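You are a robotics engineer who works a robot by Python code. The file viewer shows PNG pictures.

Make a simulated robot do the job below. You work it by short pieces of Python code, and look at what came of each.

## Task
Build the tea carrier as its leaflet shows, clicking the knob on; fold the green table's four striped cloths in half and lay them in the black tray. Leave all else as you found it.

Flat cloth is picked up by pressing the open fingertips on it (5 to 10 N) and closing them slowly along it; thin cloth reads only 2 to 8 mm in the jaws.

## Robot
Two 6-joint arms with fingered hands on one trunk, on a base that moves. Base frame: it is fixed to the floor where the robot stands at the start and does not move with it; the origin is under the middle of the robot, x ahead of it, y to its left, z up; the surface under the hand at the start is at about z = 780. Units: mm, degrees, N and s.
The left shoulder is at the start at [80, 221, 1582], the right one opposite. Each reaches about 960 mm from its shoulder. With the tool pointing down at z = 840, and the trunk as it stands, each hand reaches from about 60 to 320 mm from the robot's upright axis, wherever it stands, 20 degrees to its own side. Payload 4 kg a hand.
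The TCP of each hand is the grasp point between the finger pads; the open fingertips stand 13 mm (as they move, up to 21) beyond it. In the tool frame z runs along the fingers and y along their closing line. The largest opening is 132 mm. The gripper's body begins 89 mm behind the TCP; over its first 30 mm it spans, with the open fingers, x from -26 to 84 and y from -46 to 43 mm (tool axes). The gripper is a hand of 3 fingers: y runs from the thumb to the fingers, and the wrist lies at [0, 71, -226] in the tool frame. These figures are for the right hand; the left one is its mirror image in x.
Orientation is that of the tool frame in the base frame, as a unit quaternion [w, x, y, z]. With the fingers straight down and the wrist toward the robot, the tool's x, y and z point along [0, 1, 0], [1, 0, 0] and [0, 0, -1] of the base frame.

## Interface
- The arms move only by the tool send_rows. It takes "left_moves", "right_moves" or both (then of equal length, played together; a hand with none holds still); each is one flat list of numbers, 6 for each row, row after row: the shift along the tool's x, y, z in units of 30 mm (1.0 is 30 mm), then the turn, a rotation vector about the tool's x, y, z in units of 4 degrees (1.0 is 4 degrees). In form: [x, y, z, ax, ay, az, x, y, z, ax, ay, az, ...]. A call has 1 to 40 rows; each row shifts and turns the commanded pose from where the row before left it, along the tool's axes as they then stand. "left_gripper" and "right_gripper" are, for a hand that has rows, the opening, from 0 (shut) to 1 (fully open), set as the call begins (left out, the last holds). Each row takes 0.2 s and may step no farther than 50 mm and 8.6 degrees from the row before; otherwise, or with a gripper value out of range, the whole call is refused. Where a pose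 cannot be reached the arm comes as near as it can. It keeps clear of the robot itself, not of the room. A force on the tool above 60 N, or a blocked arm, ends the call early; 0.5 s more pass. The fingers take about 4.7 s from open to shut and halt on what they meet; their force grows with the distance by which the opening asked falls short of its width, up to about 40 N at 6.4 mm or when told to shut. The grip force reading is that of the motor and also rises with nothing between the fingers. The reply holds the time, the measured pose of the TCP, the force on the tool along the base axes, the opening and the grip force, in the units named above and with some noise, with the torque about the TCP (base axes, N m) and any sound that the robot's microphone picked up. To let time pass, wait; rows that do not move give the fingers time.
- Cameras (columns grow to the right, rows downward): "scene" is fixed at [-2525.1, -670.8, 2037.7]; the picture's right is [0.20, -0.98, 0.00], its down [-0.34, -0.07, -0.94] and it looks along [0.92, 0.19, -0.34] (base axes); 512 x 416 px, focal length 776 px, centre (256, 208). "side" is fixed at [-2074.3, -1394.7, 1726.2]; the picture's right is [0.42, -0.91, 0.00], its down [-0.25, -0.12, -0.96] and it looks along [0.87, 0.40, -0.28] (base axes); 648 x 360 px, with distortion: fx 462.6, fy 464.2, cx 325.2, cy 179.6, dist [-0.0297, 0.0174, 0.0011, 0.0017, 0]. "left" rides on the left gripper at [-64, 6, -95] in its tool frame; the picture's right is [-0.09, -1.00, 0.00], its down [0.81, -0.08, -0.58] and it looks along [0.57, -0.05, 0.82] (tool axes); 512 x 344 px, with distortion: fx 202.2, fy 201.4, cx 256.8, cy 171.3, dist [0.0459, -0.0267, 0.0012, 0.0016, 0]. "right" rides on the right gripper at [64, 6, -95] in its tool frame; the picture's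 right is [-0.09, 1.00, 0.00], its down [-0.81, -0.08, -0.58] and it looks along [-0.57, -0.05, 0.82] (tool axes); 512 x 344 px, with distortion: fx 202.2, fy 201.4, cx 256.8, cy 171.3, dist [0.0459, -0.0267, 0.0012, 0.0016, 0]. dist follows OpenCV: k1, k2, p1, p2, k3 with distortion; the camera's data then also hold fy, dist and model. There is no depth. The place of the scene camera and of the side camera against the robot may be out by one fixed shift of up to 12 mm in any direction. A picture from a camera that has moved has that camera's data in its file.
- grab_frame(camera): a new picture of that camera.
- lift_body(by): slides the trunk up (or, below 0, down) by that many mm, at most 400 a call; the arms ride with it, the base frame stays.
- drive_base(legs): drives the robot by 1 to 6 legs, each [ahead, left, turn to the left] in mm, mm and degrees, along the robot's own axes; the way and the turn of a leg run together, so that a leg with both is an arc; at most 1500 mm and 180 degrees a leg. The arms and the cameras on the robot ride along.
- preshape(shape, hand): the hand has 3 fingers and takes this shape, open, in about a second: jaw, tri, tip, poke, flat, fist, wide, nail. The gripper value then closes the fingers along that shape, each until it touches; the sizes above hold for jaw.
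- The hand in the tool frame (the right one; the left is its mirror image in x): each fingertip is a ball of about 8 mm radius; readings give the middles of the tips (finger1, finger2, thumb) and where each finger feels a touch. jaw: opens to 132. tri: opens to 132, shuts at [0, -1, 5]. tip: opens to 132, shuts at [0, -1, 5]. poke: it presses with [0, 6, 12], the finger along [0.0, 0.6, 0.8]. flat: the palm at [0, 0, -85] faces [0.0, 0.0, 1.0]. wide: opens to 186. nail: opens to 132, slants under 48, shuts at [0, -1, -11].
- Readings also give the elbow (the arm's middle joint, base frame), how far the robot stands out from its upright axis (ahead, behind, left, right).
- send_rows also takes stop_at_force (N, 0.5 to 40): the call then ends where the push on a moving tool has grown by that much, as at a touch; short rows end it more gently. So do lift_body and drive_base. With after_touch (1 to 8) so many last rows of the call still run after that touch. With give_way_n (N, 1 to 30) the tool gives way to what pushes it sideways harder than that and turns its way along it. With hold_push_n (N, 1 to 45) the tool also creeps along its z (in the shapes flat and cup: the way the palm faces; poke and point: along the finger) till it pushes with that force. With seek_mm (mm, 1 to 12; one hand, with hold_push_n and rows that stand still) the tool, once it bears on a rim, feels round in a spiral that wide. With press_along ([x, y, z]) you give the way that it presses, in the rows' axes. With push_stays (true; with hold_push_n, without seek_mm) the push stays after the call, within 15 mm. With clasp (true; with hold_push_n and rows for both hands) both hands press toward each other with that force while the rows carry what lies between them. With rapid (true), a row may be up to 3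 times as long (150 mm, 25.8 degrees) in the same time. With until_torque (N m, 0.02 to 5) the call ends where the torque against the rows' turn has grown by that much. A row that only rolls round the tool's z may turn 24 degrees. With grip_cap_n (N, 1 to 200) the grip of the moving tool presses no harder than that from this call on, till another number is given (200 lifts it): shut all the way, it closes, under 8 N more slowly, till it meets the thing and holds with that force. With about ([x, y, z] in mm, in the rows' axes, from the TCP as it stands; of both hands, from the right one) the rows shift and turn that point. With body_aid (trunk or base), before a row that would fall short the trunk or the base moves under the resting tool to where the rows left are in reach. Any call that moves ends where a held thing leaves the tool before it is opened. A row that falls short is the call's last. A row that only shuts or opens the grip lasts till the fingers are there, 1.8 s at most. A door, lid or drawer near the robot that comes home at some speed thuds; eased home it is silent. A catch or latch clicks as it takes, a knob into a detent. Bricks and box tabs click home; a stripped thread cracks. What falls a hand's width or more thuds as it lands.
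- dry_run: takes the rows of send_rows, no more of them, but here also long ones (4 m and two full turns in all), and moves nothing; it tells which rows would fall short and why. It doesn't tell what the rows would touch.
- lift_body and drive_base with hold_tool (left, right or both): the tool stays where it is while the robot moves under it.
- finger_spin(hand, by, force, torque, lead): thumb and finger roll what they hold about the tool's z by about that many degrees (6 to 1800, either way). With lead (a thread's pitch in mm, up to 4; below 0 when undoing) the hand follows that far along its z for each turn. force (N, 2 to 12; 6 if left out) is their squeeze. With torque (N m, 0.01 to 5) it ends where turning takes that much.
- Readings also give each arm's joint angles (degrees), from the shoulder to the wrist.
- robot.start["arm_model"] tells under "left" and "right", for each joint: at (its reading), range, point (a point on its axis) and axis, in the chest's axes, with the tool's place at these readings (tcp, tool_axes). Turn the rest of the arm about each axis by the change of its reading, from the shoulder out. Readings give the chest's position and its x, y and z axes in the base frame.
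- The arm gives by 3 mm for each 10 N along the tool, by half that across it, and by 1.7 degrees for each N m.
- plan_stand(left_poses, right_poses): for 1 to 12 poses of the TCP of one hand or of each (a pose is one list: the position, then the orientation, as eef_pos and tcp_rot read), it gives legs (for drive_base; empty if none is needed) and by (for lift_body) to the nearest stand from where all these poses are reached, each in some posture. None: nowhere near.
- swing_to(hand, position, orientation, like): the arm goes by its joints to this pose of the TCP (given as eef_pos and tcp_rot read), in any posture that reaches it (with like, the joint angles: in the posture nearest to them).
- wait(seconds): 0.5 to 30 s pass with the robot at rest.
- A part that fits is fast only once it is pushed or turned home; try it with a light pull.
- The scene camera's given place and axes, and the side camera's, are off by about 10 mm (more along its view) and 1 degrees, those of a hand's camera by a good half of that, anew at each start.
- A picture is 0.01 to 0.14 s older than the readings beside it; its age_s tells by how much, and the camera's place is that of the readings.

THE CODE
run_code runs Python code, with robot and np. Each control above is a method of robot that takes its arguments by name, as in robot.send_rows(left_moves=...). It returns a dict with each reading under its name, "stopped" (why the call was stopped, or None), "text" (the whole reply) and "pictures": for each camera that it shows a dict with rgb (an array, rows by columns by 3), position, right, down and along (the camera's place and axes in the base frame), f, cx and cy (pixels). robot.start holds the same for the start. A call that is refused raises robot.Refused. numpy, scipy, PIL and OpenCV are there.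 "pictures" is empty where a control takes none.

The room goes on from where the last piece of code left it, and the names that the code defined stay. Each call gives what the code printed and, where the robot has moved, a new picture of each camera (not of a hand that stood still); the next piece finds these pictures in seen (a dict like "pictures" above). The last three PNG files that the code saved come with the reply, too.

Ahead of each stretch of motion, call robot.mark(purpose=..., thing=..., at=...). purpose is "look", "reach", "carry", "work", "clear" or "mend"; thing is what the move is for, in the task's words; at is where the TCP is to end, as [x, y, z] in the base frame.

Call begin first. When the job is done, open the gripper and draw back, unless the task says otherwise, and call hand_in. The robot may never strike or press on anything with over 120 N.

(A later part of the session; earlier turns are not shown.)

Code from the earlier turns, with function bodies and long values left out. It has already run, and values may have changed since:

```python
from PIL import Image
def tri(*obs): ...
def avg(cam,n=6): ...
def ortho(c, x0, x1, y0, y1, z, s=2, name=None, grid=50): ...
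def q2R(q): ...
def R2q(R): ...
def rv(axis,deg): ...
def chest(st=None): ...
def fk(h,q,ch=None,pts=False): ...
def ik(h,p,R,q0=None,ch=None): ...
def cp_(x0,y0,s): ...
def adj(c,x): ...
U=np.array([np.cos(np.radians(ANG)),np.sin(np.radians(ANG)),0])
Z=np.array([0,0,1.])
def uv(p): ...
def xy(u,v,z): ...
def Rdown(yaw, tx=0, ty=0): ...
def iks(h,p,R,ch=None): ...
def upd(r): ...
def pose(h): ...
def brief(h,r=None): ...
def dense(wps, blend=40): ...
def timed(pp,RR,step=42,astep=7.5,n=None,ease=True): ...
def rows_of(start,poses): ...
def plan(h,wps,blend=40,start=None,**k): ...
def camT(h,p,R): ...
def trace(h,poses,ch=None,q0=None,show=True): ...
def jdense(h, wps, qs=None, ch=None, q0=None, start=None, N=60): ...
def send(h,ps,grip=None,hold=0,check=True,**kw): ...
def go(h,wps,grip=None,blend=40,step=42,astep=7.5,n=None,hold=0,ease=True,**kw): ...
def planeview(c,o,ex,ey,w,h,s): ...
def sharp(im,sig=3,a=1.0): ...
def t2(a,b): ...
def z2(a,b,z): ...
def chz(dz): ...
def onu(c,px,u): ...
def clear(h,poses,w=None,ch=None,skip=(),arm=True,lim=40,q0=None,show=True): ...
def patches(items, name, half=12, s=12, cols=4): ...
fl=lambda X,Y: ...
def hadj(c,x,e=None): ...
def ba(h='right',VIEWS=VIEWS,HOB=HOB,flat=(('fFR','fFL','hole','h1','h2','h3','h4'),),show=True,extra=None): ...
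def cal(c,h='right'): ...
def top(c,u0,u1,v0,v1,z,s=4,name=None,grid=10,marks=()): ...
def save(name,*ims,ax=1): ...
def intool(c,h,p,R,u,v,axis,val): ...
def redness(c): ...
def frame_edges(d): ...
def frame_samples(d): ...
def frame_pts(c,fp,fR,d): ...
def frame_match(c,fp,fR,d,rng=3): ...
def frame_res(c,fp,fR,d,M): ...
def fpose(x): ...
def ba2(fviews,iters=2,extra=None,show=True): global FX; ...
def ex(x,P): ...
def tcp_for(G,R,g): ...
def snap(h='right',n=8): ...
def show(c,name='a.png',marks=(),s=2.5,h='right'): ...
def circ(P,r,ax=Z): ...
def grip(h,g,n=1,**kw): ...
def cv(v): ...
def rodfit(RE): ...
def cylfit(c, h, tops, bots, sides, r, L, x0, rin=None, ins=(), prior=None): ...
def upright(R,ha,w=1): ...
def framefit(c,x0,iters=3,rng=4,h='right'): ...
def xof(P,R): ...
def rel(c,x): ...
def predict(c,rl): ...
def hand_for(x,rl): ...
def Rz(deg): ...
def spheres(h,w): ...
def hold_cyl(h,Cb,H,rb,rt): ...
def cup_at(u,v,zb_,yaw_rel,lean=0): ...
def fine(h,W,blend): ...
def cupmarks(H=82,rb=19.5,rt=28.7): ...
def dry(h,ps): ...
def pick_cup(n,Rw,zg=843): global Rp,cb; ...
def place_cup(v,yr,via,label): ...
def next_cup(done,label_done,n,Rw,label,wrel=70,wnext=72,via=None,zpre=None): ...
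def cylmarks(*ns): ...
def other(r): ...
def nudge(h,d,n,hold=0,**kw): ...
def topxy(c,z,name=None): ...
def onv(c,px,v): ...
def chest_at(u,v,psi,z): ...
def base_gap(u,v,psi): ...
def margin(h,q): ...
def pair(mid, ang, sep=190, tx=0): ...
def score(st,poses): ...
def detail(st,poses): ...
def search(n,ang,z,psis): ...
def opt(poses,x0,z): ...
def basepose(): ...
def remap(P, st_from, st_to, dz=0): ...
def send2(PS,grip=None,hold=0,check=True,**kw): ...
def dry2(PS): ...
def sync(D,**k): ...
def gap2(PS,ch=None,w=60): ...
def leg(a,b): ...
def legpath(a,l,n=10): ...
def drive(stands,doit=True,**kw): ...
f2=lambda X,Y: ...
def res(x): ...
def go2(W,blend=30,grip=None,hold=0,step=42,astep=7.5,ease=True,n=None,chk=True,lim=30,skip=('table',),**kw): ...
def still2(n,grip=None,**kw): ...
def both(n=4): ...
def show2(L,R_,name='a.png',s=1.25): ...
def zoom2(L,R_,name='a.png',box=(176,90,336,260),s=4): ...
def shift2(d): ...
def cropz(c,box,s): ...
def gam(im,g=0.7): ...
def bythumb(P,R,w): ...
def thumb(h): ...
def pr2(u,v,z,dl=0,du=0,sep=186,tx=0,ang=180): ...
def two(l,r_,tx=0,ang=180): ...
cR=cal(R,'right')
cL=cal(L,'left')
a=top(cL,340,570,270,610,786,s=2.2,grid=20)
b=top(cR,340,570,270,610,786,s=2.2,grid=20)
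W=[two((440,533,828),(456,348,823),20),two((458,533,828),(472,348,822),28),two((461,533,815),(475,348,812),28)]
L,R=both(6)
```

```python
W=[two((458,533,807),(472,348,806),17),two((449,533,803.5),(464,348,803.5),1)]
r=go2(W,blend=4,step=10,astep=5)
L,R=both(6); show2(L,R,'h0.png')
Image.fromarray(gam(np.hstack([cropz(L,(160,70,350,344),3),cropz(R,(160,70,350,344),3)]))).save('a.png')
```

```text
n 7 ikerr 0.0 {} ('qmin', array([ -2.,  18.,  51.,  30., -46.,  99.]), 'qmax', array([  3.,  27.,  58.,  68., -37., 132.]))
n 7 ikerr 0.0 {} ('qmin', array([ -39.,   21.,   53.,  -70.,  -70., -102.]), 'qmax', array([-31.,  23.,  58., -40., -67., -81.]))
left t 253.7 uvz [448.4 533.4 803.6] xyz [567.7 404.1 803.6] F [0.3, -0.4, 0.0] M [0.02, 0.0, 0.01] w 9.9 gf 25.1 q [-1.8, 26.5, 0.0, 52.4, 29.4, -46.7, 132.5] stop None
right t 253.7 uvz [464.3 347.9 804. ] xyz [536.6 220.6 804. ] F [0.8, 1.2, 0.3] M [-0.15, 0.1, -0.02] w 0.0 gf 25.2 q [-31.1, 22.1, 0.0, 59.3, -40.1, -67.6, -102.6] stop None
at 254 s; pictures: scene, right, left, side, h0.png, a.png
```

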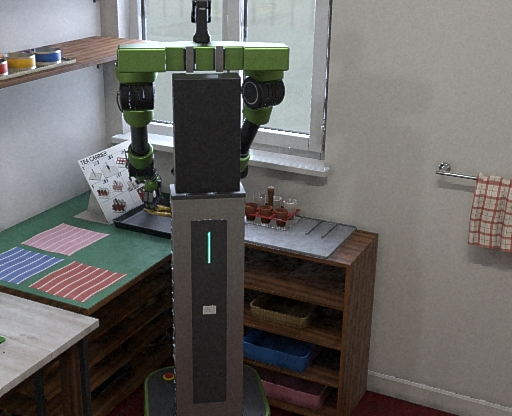

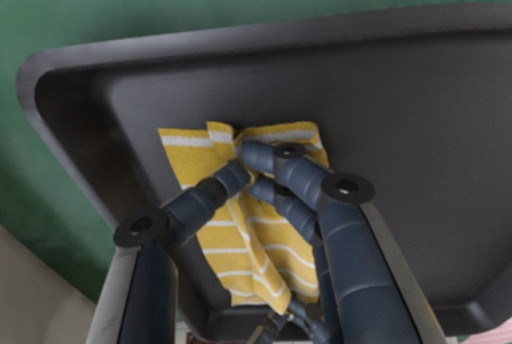

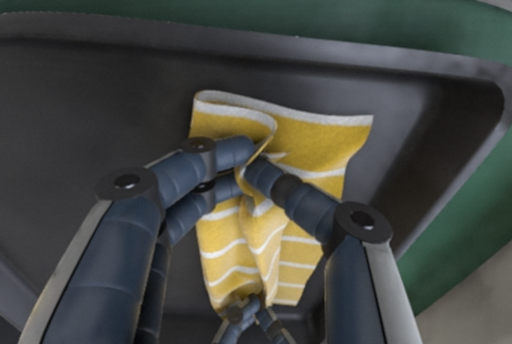

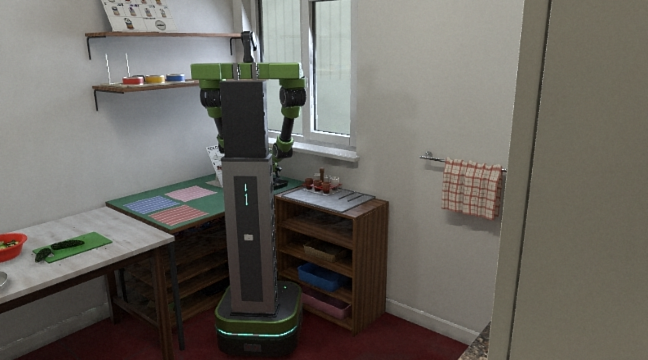

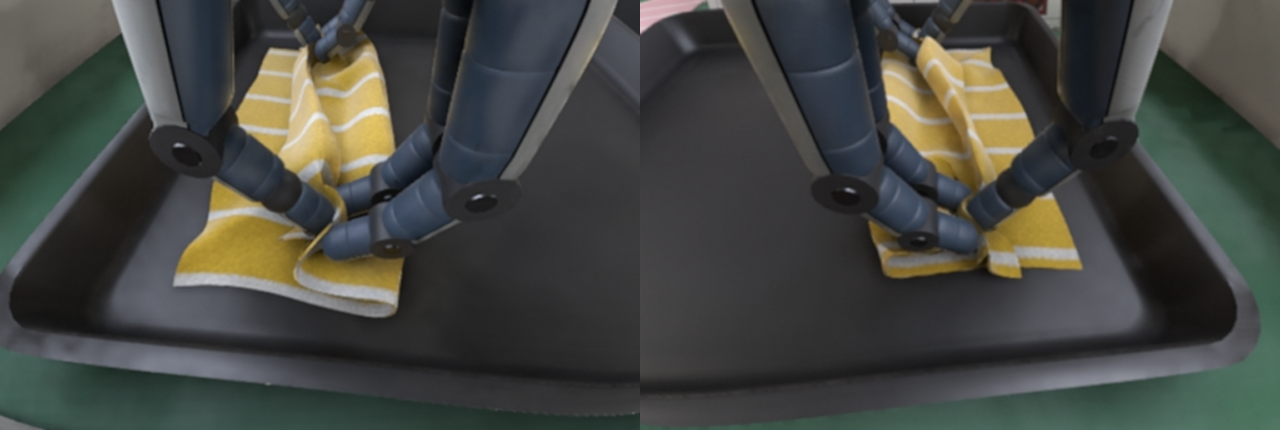

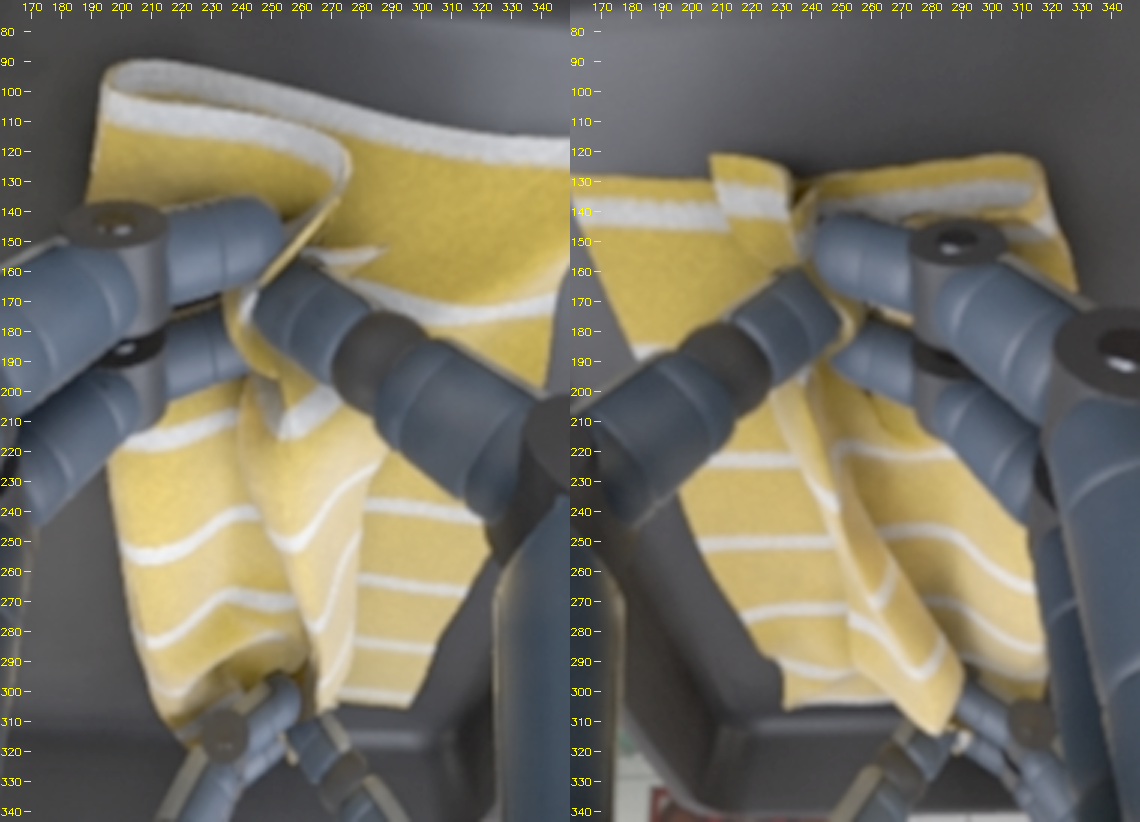

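```python
robot.mark(purpose='clear',thing='yellow striped cloth: let go and smooth the edge',at=[float(x) for x in xy(486,348,801.5)])
W=[two((454,534,801.5),(469,348,801.5),-0.8),two((472,538,801.5),(486,348,801.5),-0.8)]
D={h:dense([pose(h)]+[w[h] for w in W],2) for h in('left','right')}
PS={h:timed(*D[h],step=20,astep=5,ease=False,n=9) for h in D}
r=send2(PS,grip=52/132)
print(other(r))
L,R=both(6); show2(L,R,'h0.png')
cR=cal(R,'right'); cL=cal(L,'left')
a=top(cL,340,570,270,610,787,s=2.2,grid=20); b=top(cR,340,570,270,610,787,s=2.2,grid=20)
save('b.png',a,b)
```

```text
left t 256.1 uvz [472.7 538.  800.2] xyz [592.3 402.5 800.2] F [-0.7, 0.1, 0.0] M [-0.02, -0.09, 0.02] w 52.4 gf 0.1 q [-3.2, 33.8, 0.0, 40.0, 29.3, -42.6, 131.8] stop None
right t 256.1 uvz [486.3 347.6 800.7] xyz [557.9 214.8 800.7] F [0.4, 1.1, 0.8] M [-0.18, 0.13, -0.02] w 51.7 gf 0.1 q [-28.3, 24.8, 0.0, 54.9, -38.6, -65.2, -104.6] stop None
[]
at 256 s; pictures: scene, right, left, side, h0.png, b.png
```

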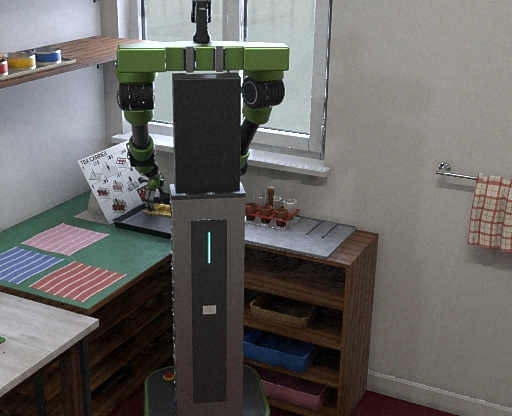

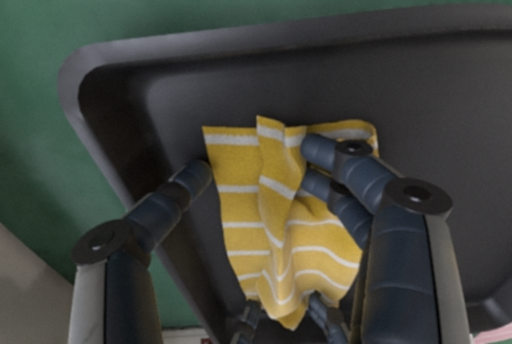

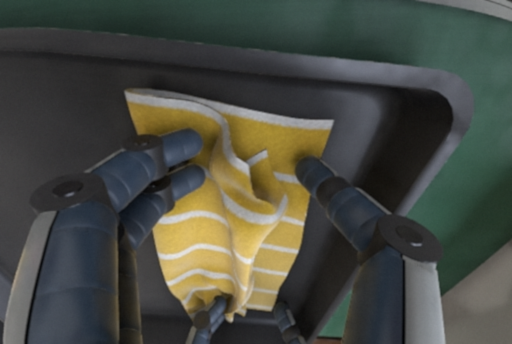

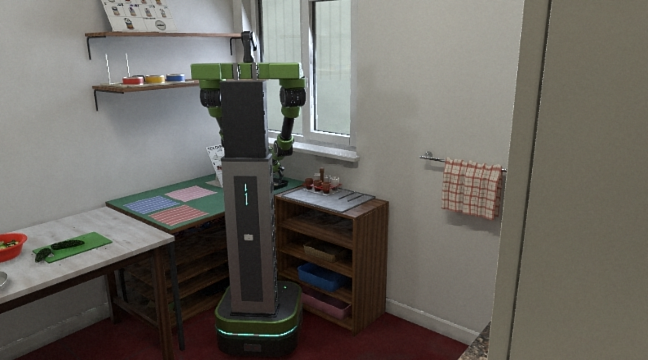

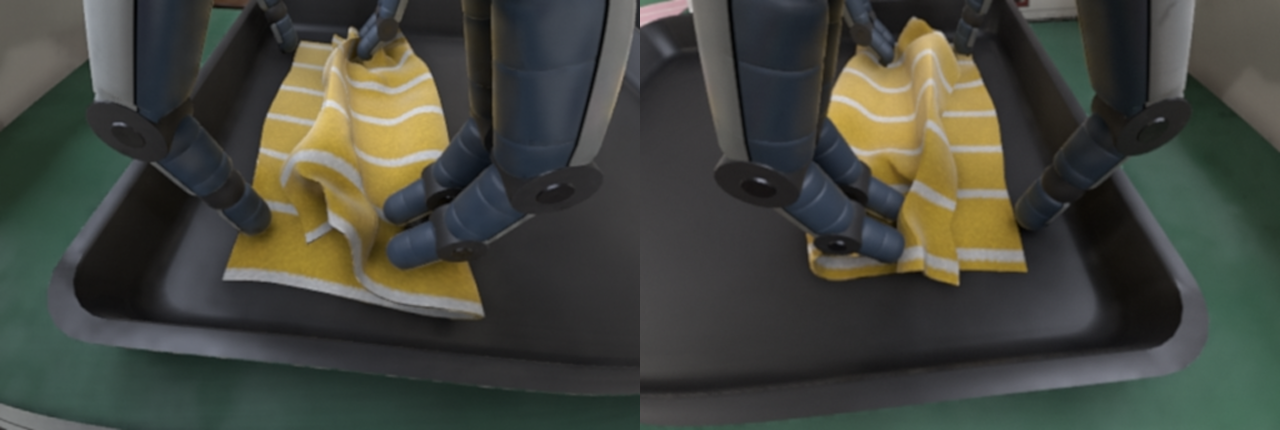

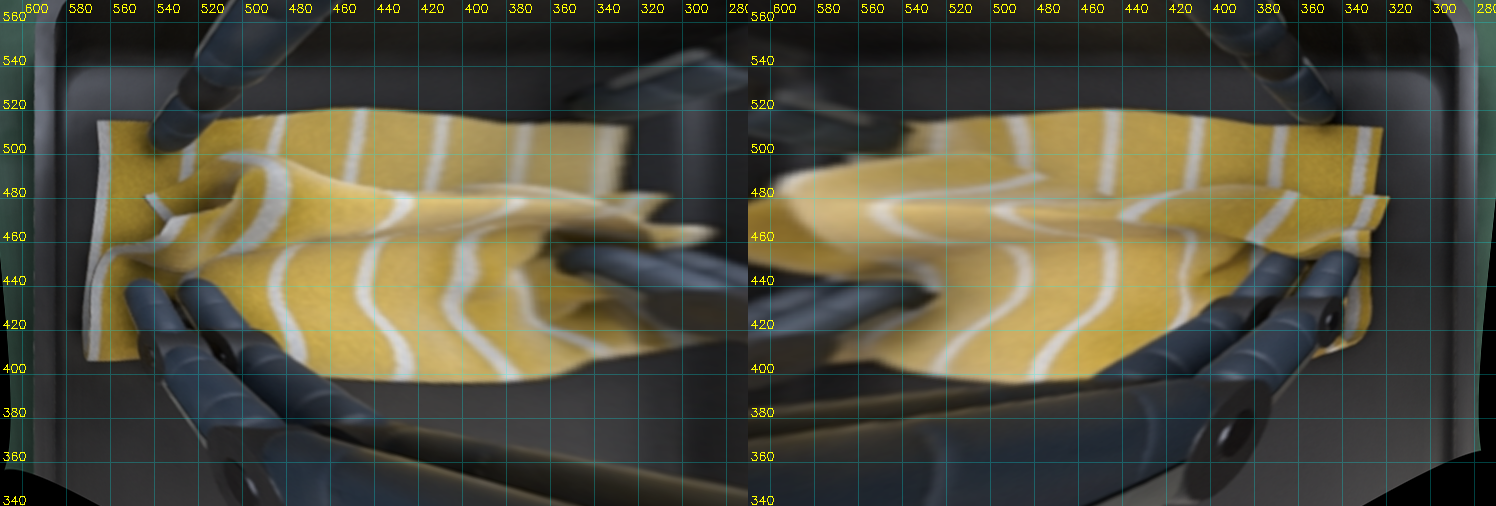

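```python
W=[two((472,538,822),(486,348,822),-0.8),two((462,536,850),(470,348,850),-0.8)]
r=go2(W,blend=10,step=16)
L,R=both(6); show2(L,R,'h0.png')
cR=cal(R,'right'); cL=cal(L,'left')
a=top(cL,340,570,270,610,787,s=2.2,grid=20); b=top(cR,340,570,270,610,787,s=2.2,grid=20)
save('b.png',a,b)
Image.fromarray(gam(np.hstack([cropz(L,(160,70,350,344),3),cropz(R,(160,70,350,344),3)]))).save('a.png')
```

```text
n 5 ikerr 0.0 {'leaf2': (30, 'cam', 0), 'rimF': (29, 't', 0)} ('qmin', array([ -3.,  29.,  40.,  25., -54., 133.]), 'qmax', array([ -3.,  34.,  57.,  29., -43., 139.]))
n 5 ikerr 0.0 {'rimF': (16, 't', 0)} ('qmin', array([ -30.,   22.,   56.,  -38.,  -74., -110.]), 'qmax', array([ -28.,   25.,   68.,  -36.,  -66., -106.]))
left t 257.7 uvz [462.  535.7 850.3] xyz [581.4 403.  850.3] F [0.4, 0.1, 0.2] M [-0.01, 0.07, -0.02] w 52.4 gf 0.1 q [-2.8, 27.7, 0.0, 58.7, 24.4, -54.2, 139.0] stop None
right t 257.7 uvz [470.6 348.3 849.7] xyz [542.8 219.4 849.7] F [-0.1, 0.6, 0.1] M [-0.09, 0.03, -0.04] w 51.3 gf 0.1 q [-29.9, 21.6, 0.0, 68.2, -36.6, -74.1, -109.7] stop None
at 258 s; pictures: scene, right, left, side, h0.png, b.png, a.png
```

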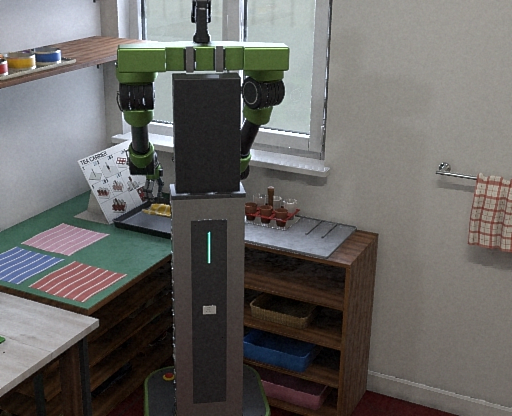

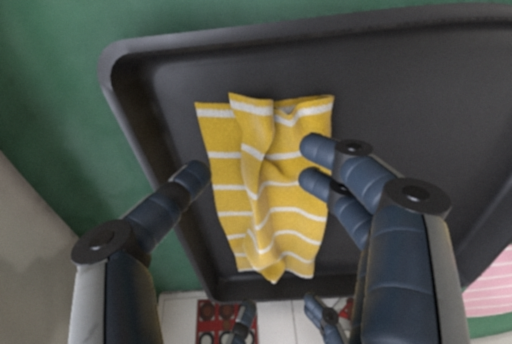

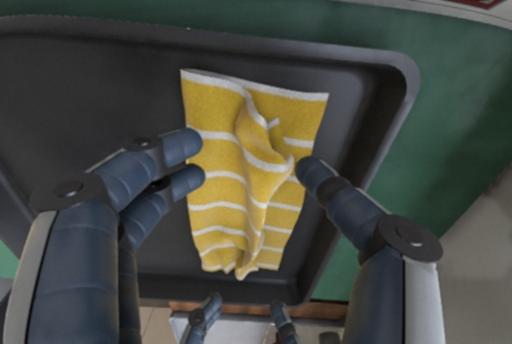

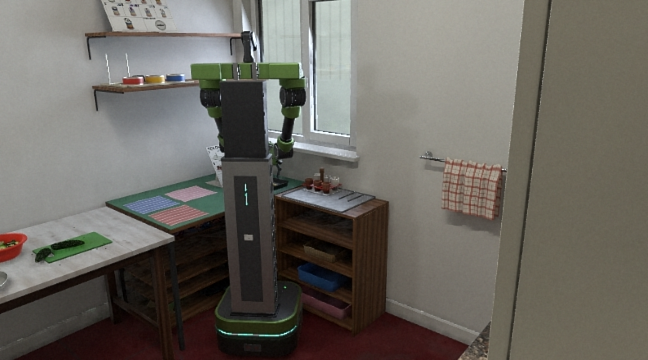

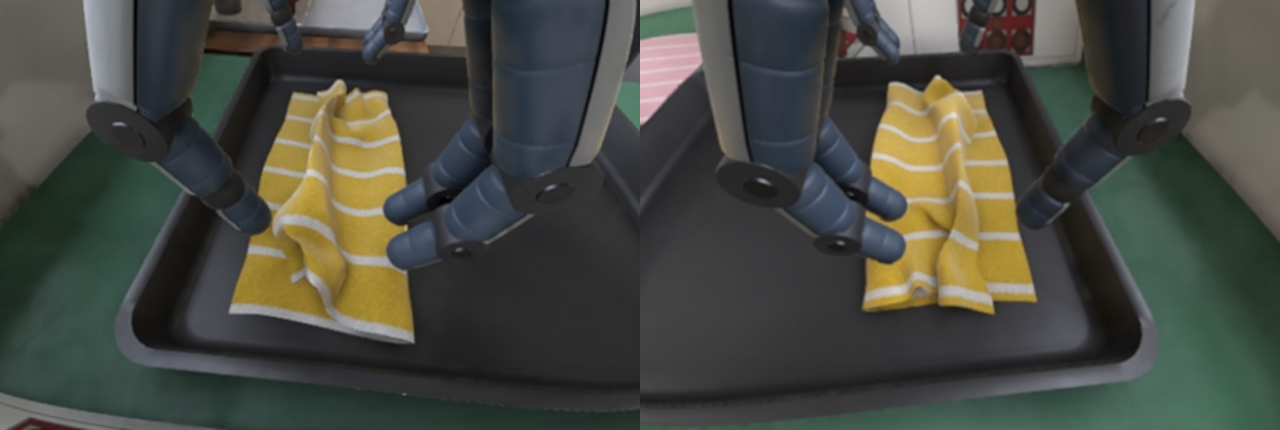

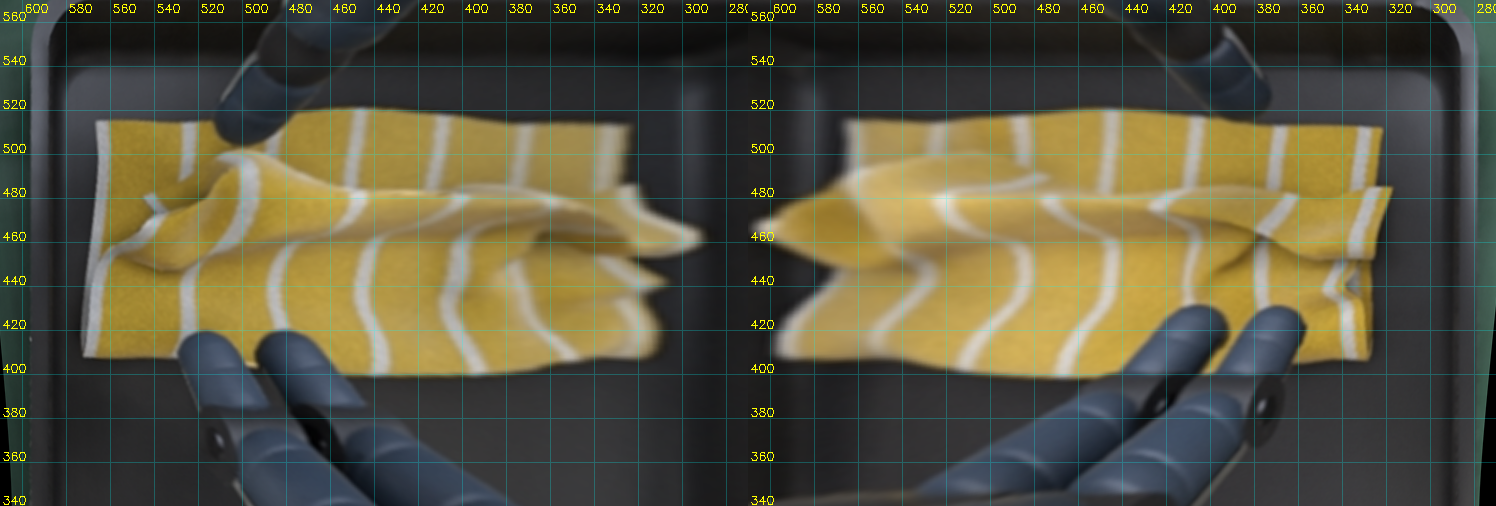

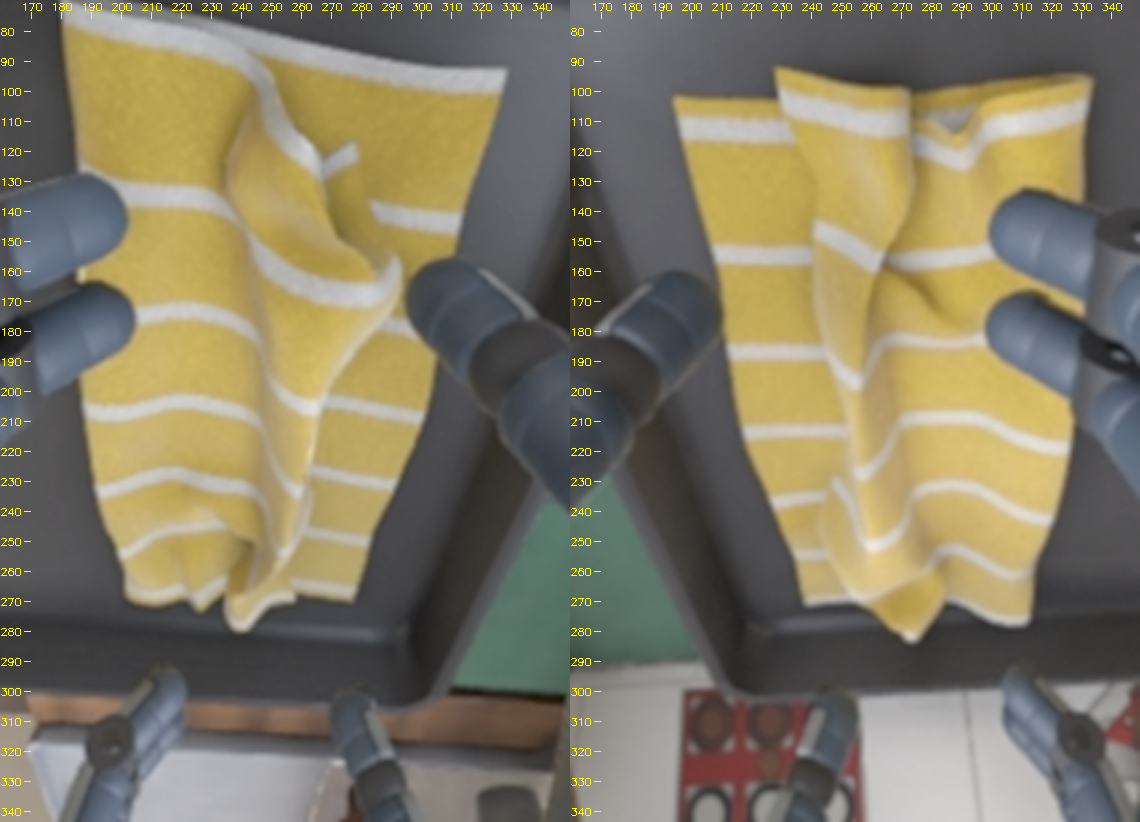

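```python
W=[two((467,521,832),(451,352,832),-0.8),two((467,520,801.5),(451,352,801.5),-0.8)]
robot.mark(purpose='work',thing='yellow striped cloth: smooth the upper half flat',at=[float(x) for x in W[-1]['right'][0]])
D={h:dense([pose(h)]+[w[h] for w in W],10) for h in('left','right')}; PS=sync(D,step=11); print(gap2(PS,w=34),len(PS['left']))
r=go2(W,blend=10,step=11,grip=32/132)
r=still2(5,hold_push_n=6)
L,R=both(6); show2(L,R,'h0.png')
Image.fromarray(gam(np.hstack([cropz(L,(160,70,350,344),3),cropz(R,(160,70,350,344),3)]))).save('a.png')
```

```text
58 7
n 7 ikerr 0.0 {} ('qmin', array([ -5.,  28.,  45.,  25., -53., 135.]), 'qmax', array([ -3.,  31.,  57.,  27., -44., 139.]))
n 7 ikerr 0.0 {} ('qmin', array([ -32.,   22.,   58.,  -39.,  -74., -109.]), 'qmax', array([ -30.,   23.,   67.,  -37.,  -68., -102.]))
left t 259.5 uvz [467.1 520.1 801.7] xyz [582.5 386.6 801.7] F [0.1, 0.2, 0.1] M [-0.03, 0.01, 0.01] w 32.0 gf 0.0 q [-4.4, 30.0, 0.0, 46.7, 27.4, -45.0, 134.8] stop None
right t 259.5 uvz [450.  352.1 802.3] xyz [523.8 228.2 802.3] F [0.0, 0.1, 0.9] M [-0.02, 0.04, 0.01] w 31.3 gf 0.1 q [-32.1, 22.4, 0.0, 59.0, -38.5, -68.9, -102.1] stop None
left t 261.2 uvz [467.5 520.4 799.4] xyz [582.9 386.8 799.4] F [-1.2, -0.8, 7.3] M [0.0, 0.0, 0.01] w 31.6 gf 0.0 q [-4.4, 30.5, 0.0, 45.2, 28.0, -44.0, 134.1] stop None
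right t 261.2 uvz [450.2 351.9 800.1] xyz [524.  228.  800.1] F [-0.4, 0.9, 6.1] M [-0.09, 0.03, 0.0] w 33.3 gf 0.0 q [-32.0, 22.6, 0.0, 58.1, -38.7, -68.3, -101.7] stop None
[]
at 261 s; pictures: scene, right, left, side, h0.png, a.png
```

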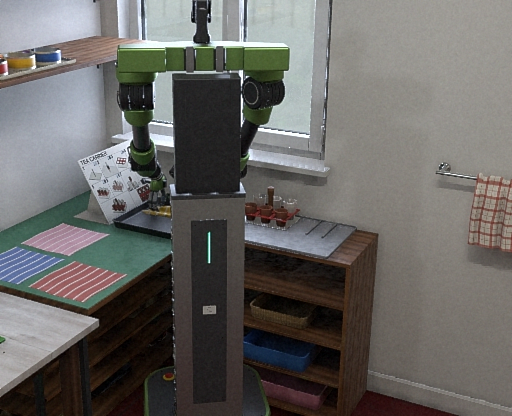

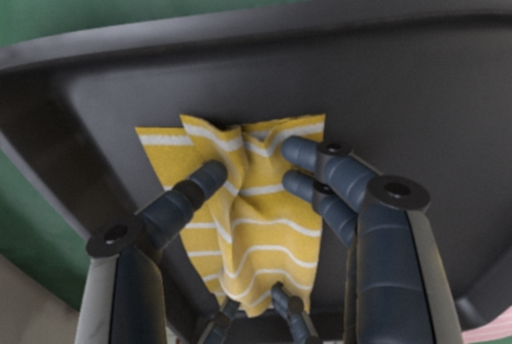

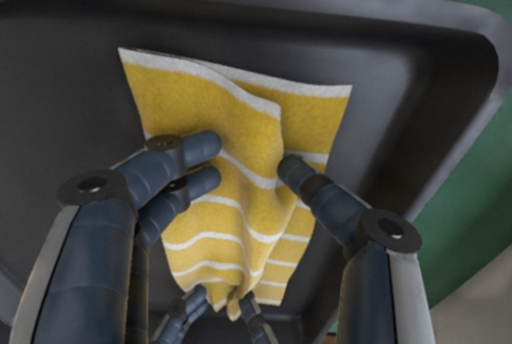

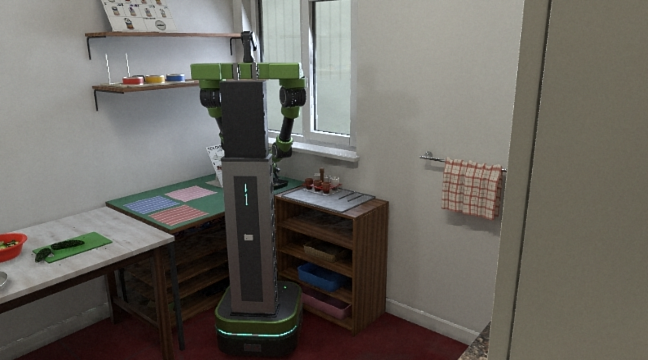

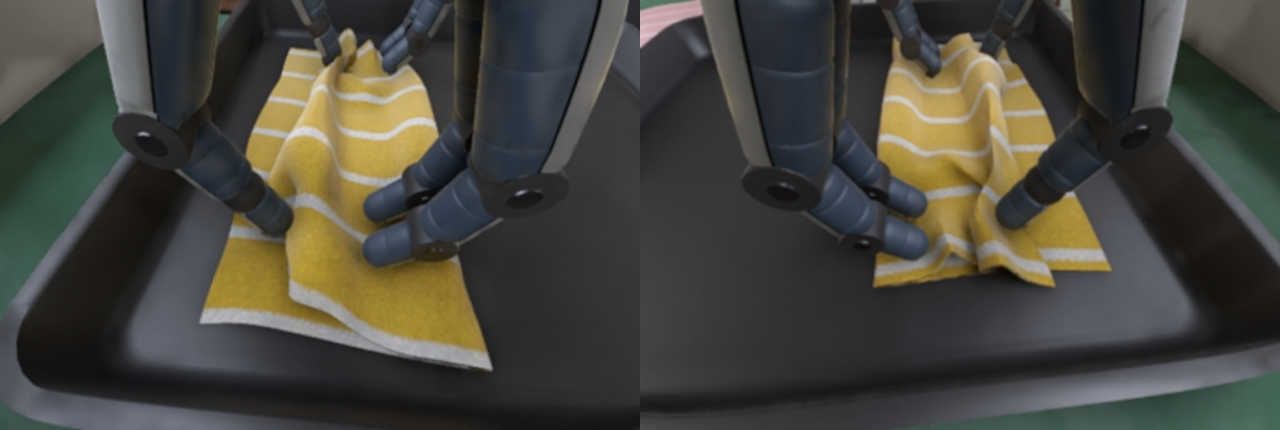

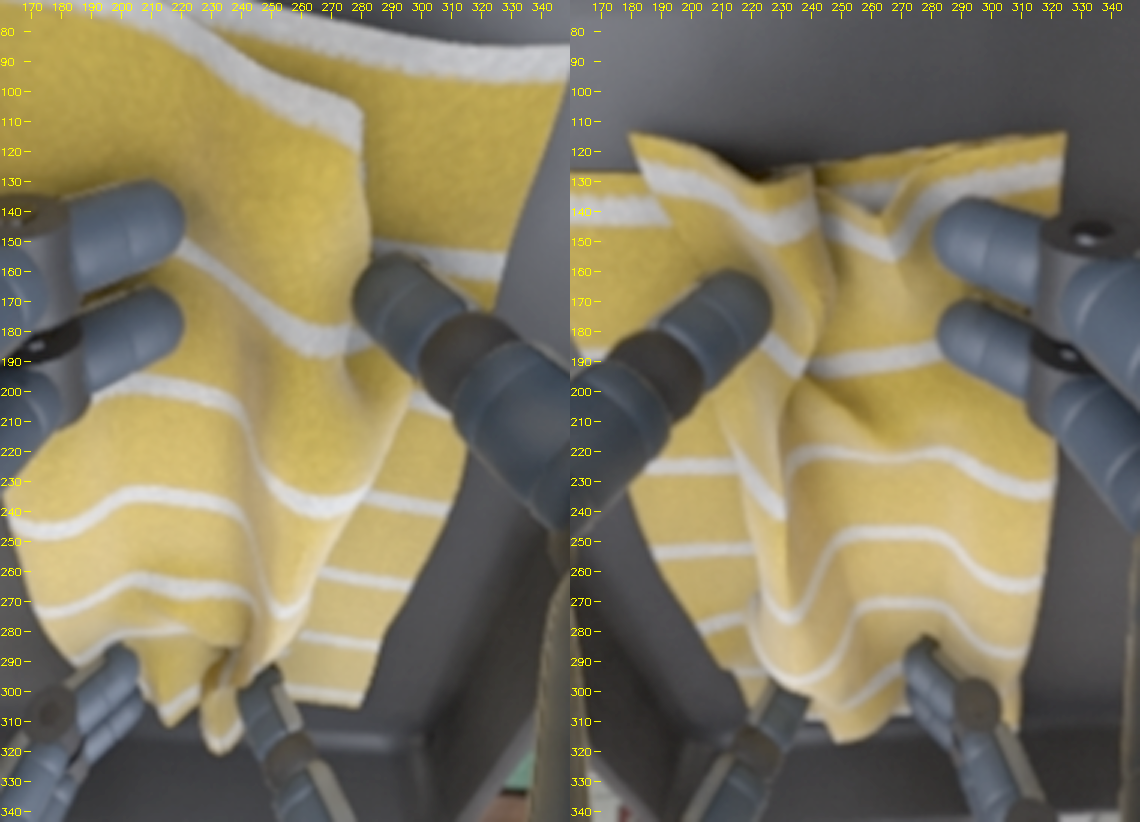

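```python
W=[shift2(17*U)]
D={h:dense([pose(h)]+[w[h] for w in W],2) for h in('left','right')}
PS={h:timed(*D[h],step=20,astep=5,ease=False,n=5) for h in D}
r=send2(PS,grip=66/132,hold=2,hold_push_n=6)
print(other(r),r['stopped'])
L,R=both(6); show2(L,R,'h0.png')
cR=cal(R,'right'); cL=cal(L,'left')
a=top(cL,380,570,270,610,787,s=2.2,grid=20); b=top(cR,380,570,270,610,787,s=2.2,grid=20)
save('b.png',a,b)
```

```text
left t 263.3 uvz [484.3 520.4 797.9] xyz [599.2 382.6 797.9] F [0.1, -0.2, 6.2] M [0.09, 0.03, 0.01] w 26.2 gf 1.7 q [-5.3, 35.0, 0.0, 37.0, 29.2, -40.4, 132.6] stop None
right t 263.3 uvz [467.3 352.3 797.9] xyz [540.6 224.1 797.9] F [-1.2, 0.0, 8.8] M [-0.05, 0.02, 0.0] w 25.8 gf 1.1 q [-30.3, 24.2, 0.0, 55.2, -38.8, -66.1, -102.2] stop None
[] None
at 263 s; pictures: scene, right, left, side, h0.png, b.png
```

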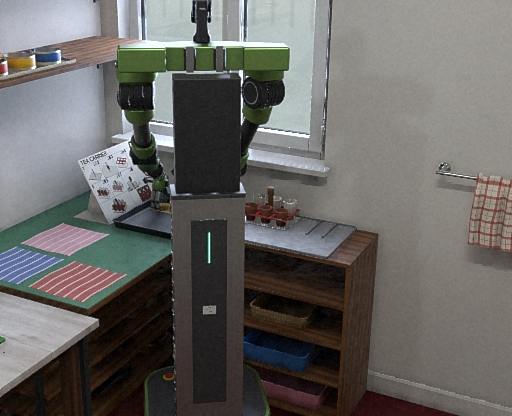

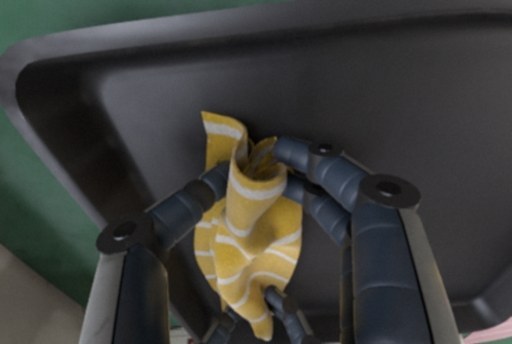

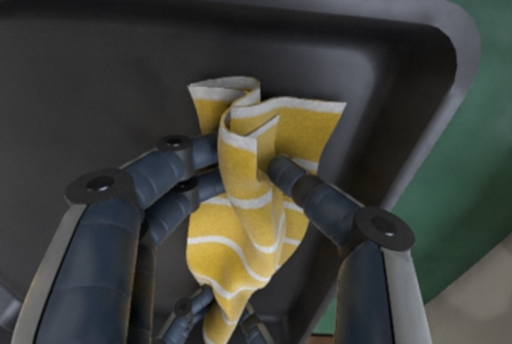

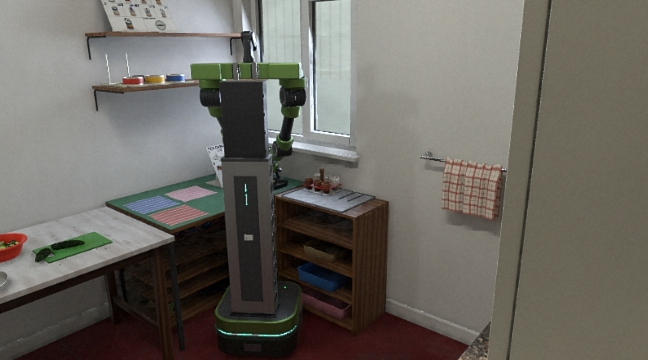

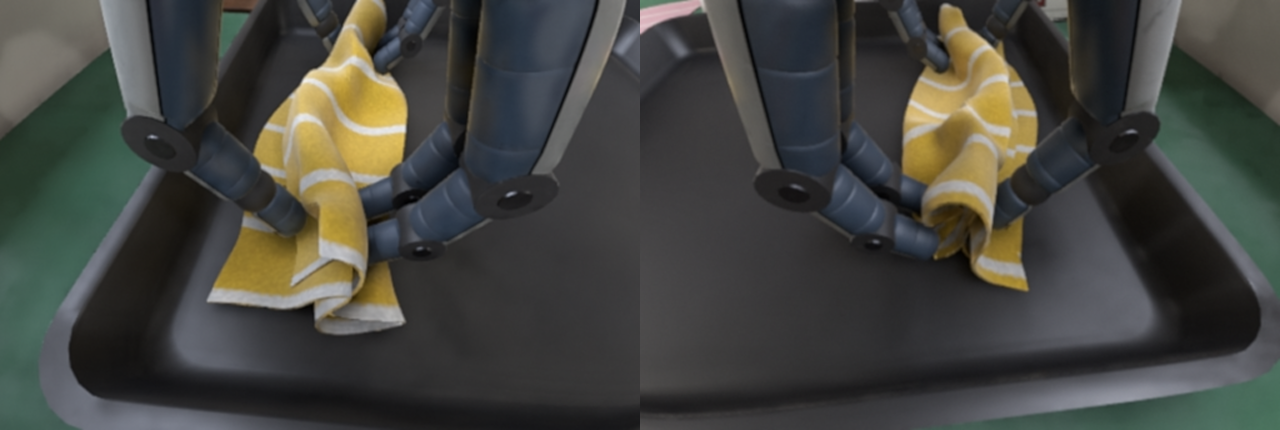

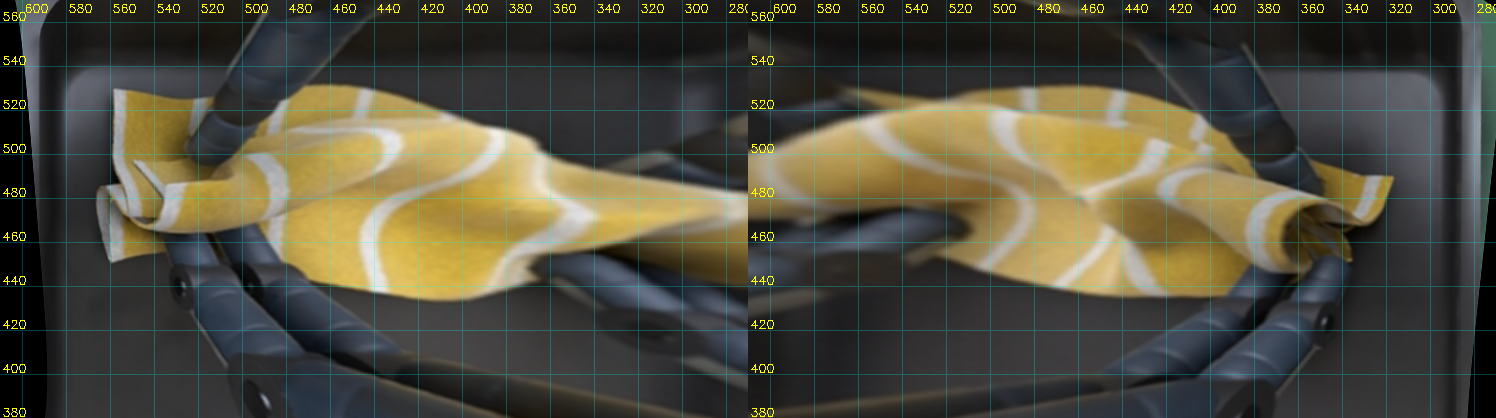

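```python
print(r['text'])
Image.fromarray(gam(np.hstack([cropz(L,(160,60,360,344),3),cropz(R,(160,60,360,344),3)]))).save('a.png')
L2,R2=both(4); show2(L2,R2,'h1.png')
```

```text
time: 263.3
left_eef_pos: [599.2, 382.6, 797.9]
left_tcp_rot: [-0.002, -0.609, 0.793, 0.006]
left_contact_force: [0.1, -0.2, 6.2]
left_mean force: [-0.19, -0.07, 3.84]
left_moment: [0.09, 0.03, 0.01]
left_grip_width: 26.2
left_gripper_force: 1.7
left_shape: jaw
left_fingertips: [[-11.1, 17.9, 3.9], [11.8, 18.4, 3.9], [0.1, -18.2, 2.9]]
left_joint angles: [-5.3, 35.0, 0.0, 37.0, 29.2, -40.4, 132.6]
left_elbow: [229.0, 316.0, 1167.0]
right_eef_pos: [540.6, 224.1, 797.9]
right_tcp_rot: [-0.001, -0.61, 0.792, 0.008]
right_contact_force: [-1.2, 0.0, 8.8]
right_mean force: [-0.57, 0.41, 4.76]
right_moment: [-0.05, 0.02, 0.0]
right_grip_width: 25.8
right_gripper_force: 1.1
right_shape: jaw
right_fingertips: [[11.8, 19.2, 3.6], [-11.9, 16.8, 3.8], [-0.1, -16.6, 1.7]]
right_joint angles: [-30.3, 24.2, 0.0, 55.2, -38.8, -66.1, -102.2]
right_elbow: [266.0, -17.0, 1126.0]
left joints allow a turn about the tool's z of: [20.0, -20.0]
right joints allow a turn about the tool's z of: [50.0, -50.0]
trunk travel left (down, up): [-704.0, 136.0]
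robot x, y, heading: [-6.0, 15.9, 20.6]
stands out: [750.0, 290.0, 300.0, 320.0]
chest position: [-3.8, 17.2, 1452.0]
chest axes: [[0.9362, 0.3513, -0.0014], [-0.3513, 0.9362, -0.0004], [0.0012, 0.0008, 1.0]]
at 263 s; pictures: a.png, h1.png
```

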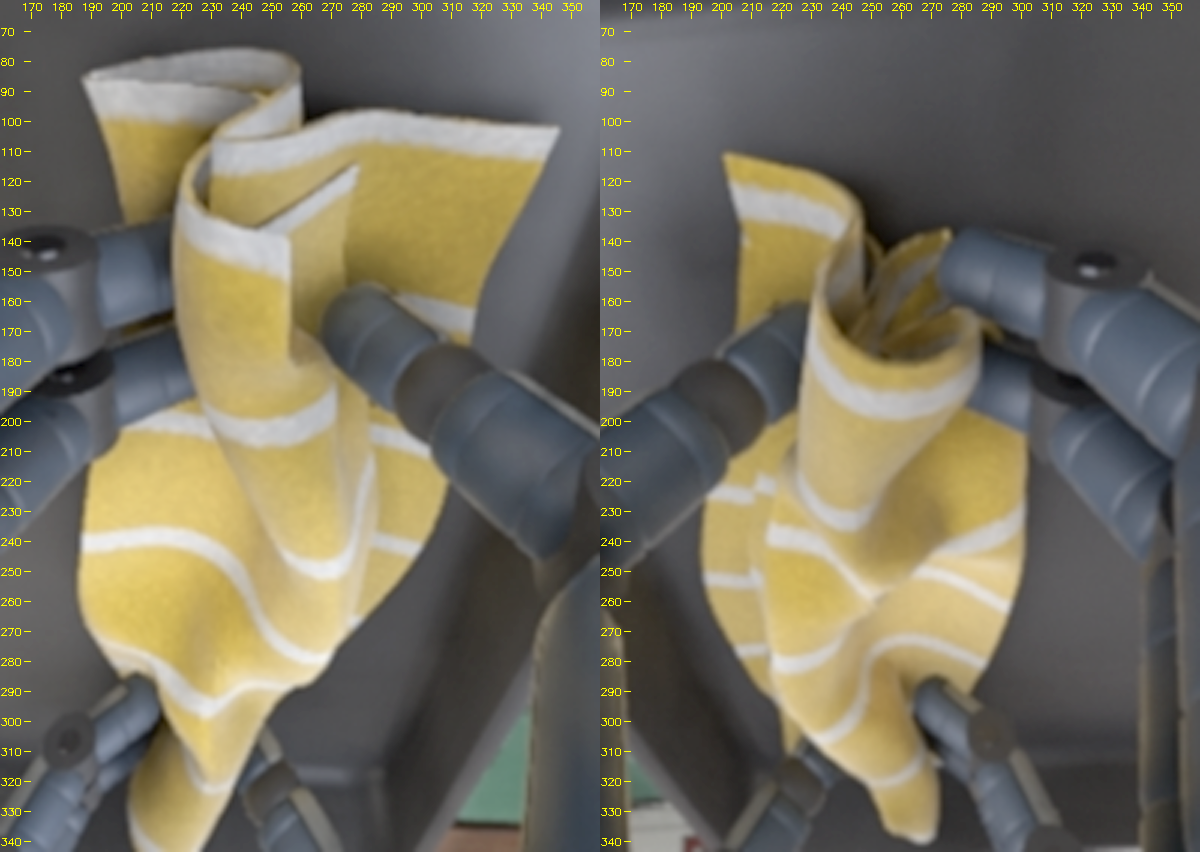

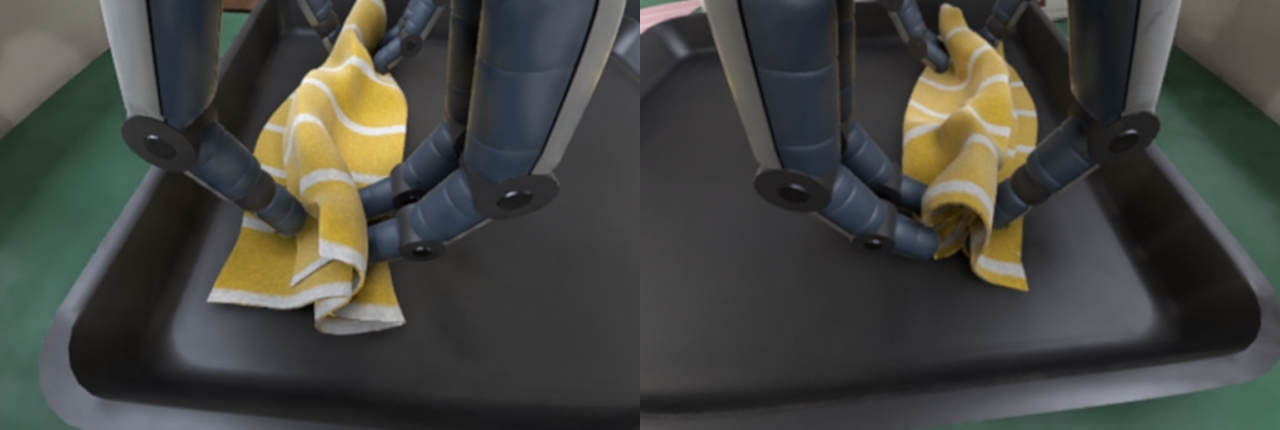

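```python
robot.mark(purpose='mend',thing='yellow striped cloth: lift off the bunched ruck',at=[float(x) for x in xy(462,352,852)])
r=go2([shift2(7*Z)],n=2)
r=go2([two((482,521,818),(465,352,818),0),two((470,524,852),(462,352,852),0)],blend=10,step=12,grip=52/132)
L,R=both(6); show2(L,R,'h0.png')
cR=cal(R,'right'); cL=cal(L,'left')
a=top(cL,380,570,270,610,787,s=2.2,grid=20); b=top(cR,380,570,270,610,787,s=2.2,grid=20)
save('b.png',a,b)
Image.fromarray(gam(np.hstack([cropz(L,(170,70,360,320),3),cropz(R,(170,70,360,320),3)]))).save('a.png')
```

```text
n 2 ikerr 0.0 {'rimF': (23, 't', 0)} ('qmin', array([ -5.,  35.,  36.,  28., -41., 133.]), 'qmax', array([ -5.,  36.,  38.,  29., -40., 133.]))
n 2 ikerr 0.0 {} ('qmin', array([ -30.,   24.,   55.,  -39.,  -67., -103.]), 'qmax', array([ -30.,   24.,   56.,  -38.,  -66., -103.]))
left t 264.4 uvz [483.7 519.5 801.2] xyz [598.4 381.8 801.2] F [0.5, 0.2, -0.2] M [-0.03, 0.07, -0.01] w 25.8 gf 1.1 q [-5.3, 33.9, 0.0, 40.0, 28.2, -42.0, 134.0] stop None
right t 264.4 uvz [467.6 351.9 801. ] xyz [540.8 223.6 801. ] F [-0.1, 0.8, 0.7] M [-0.11, 0.02, -0.01] w 25.2 gf 1.1 q [-30.3, 23.8, 0.0, 56.5, -38.5, -67.0, -102.9] stop None
n 6 ikerr 0.0 {'rimF': (28, 't', 0)} ('qmin', array([ -5.,  28.,  40.,  24., -53., 134.]), 'qmax', array([ -4.,  34.,  58.,  28., -42., 140.]))
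n 6 ikerr 0.0 {} ('qmin', array([ -31.,   22.,   57.,  -39.,  -75., -109.]), 'qmax', array([ -30.,   24.,   68.,  -37.,  -67., -104.]))
left t 266.1 uvz [470. 525. 852.] xyz [586.5 390.6 852. ] F [-0.5, -0.4, -0.3] M [0.07, -0.1, 0.01] w 51.7 gf 0.0 q [-4.0, 27.7, 0.0, 59.0, 24.4, -53.6, 140.2] stop None
right t 266.1 uvz [461.7 352.4 852.4] xyz [535.2 225.6 852.4] F [0.0, 0.5, 0.0] M [-0.1, 0.0, -0.03] w 52.4 gf 0.0 q [-31.4, 21.4, 0.0, 68.8, -37.7, -75.1, -108.8] stop None
at 266 s; pictures: scene, right, left, side, h0.png, b.png, a.png
```

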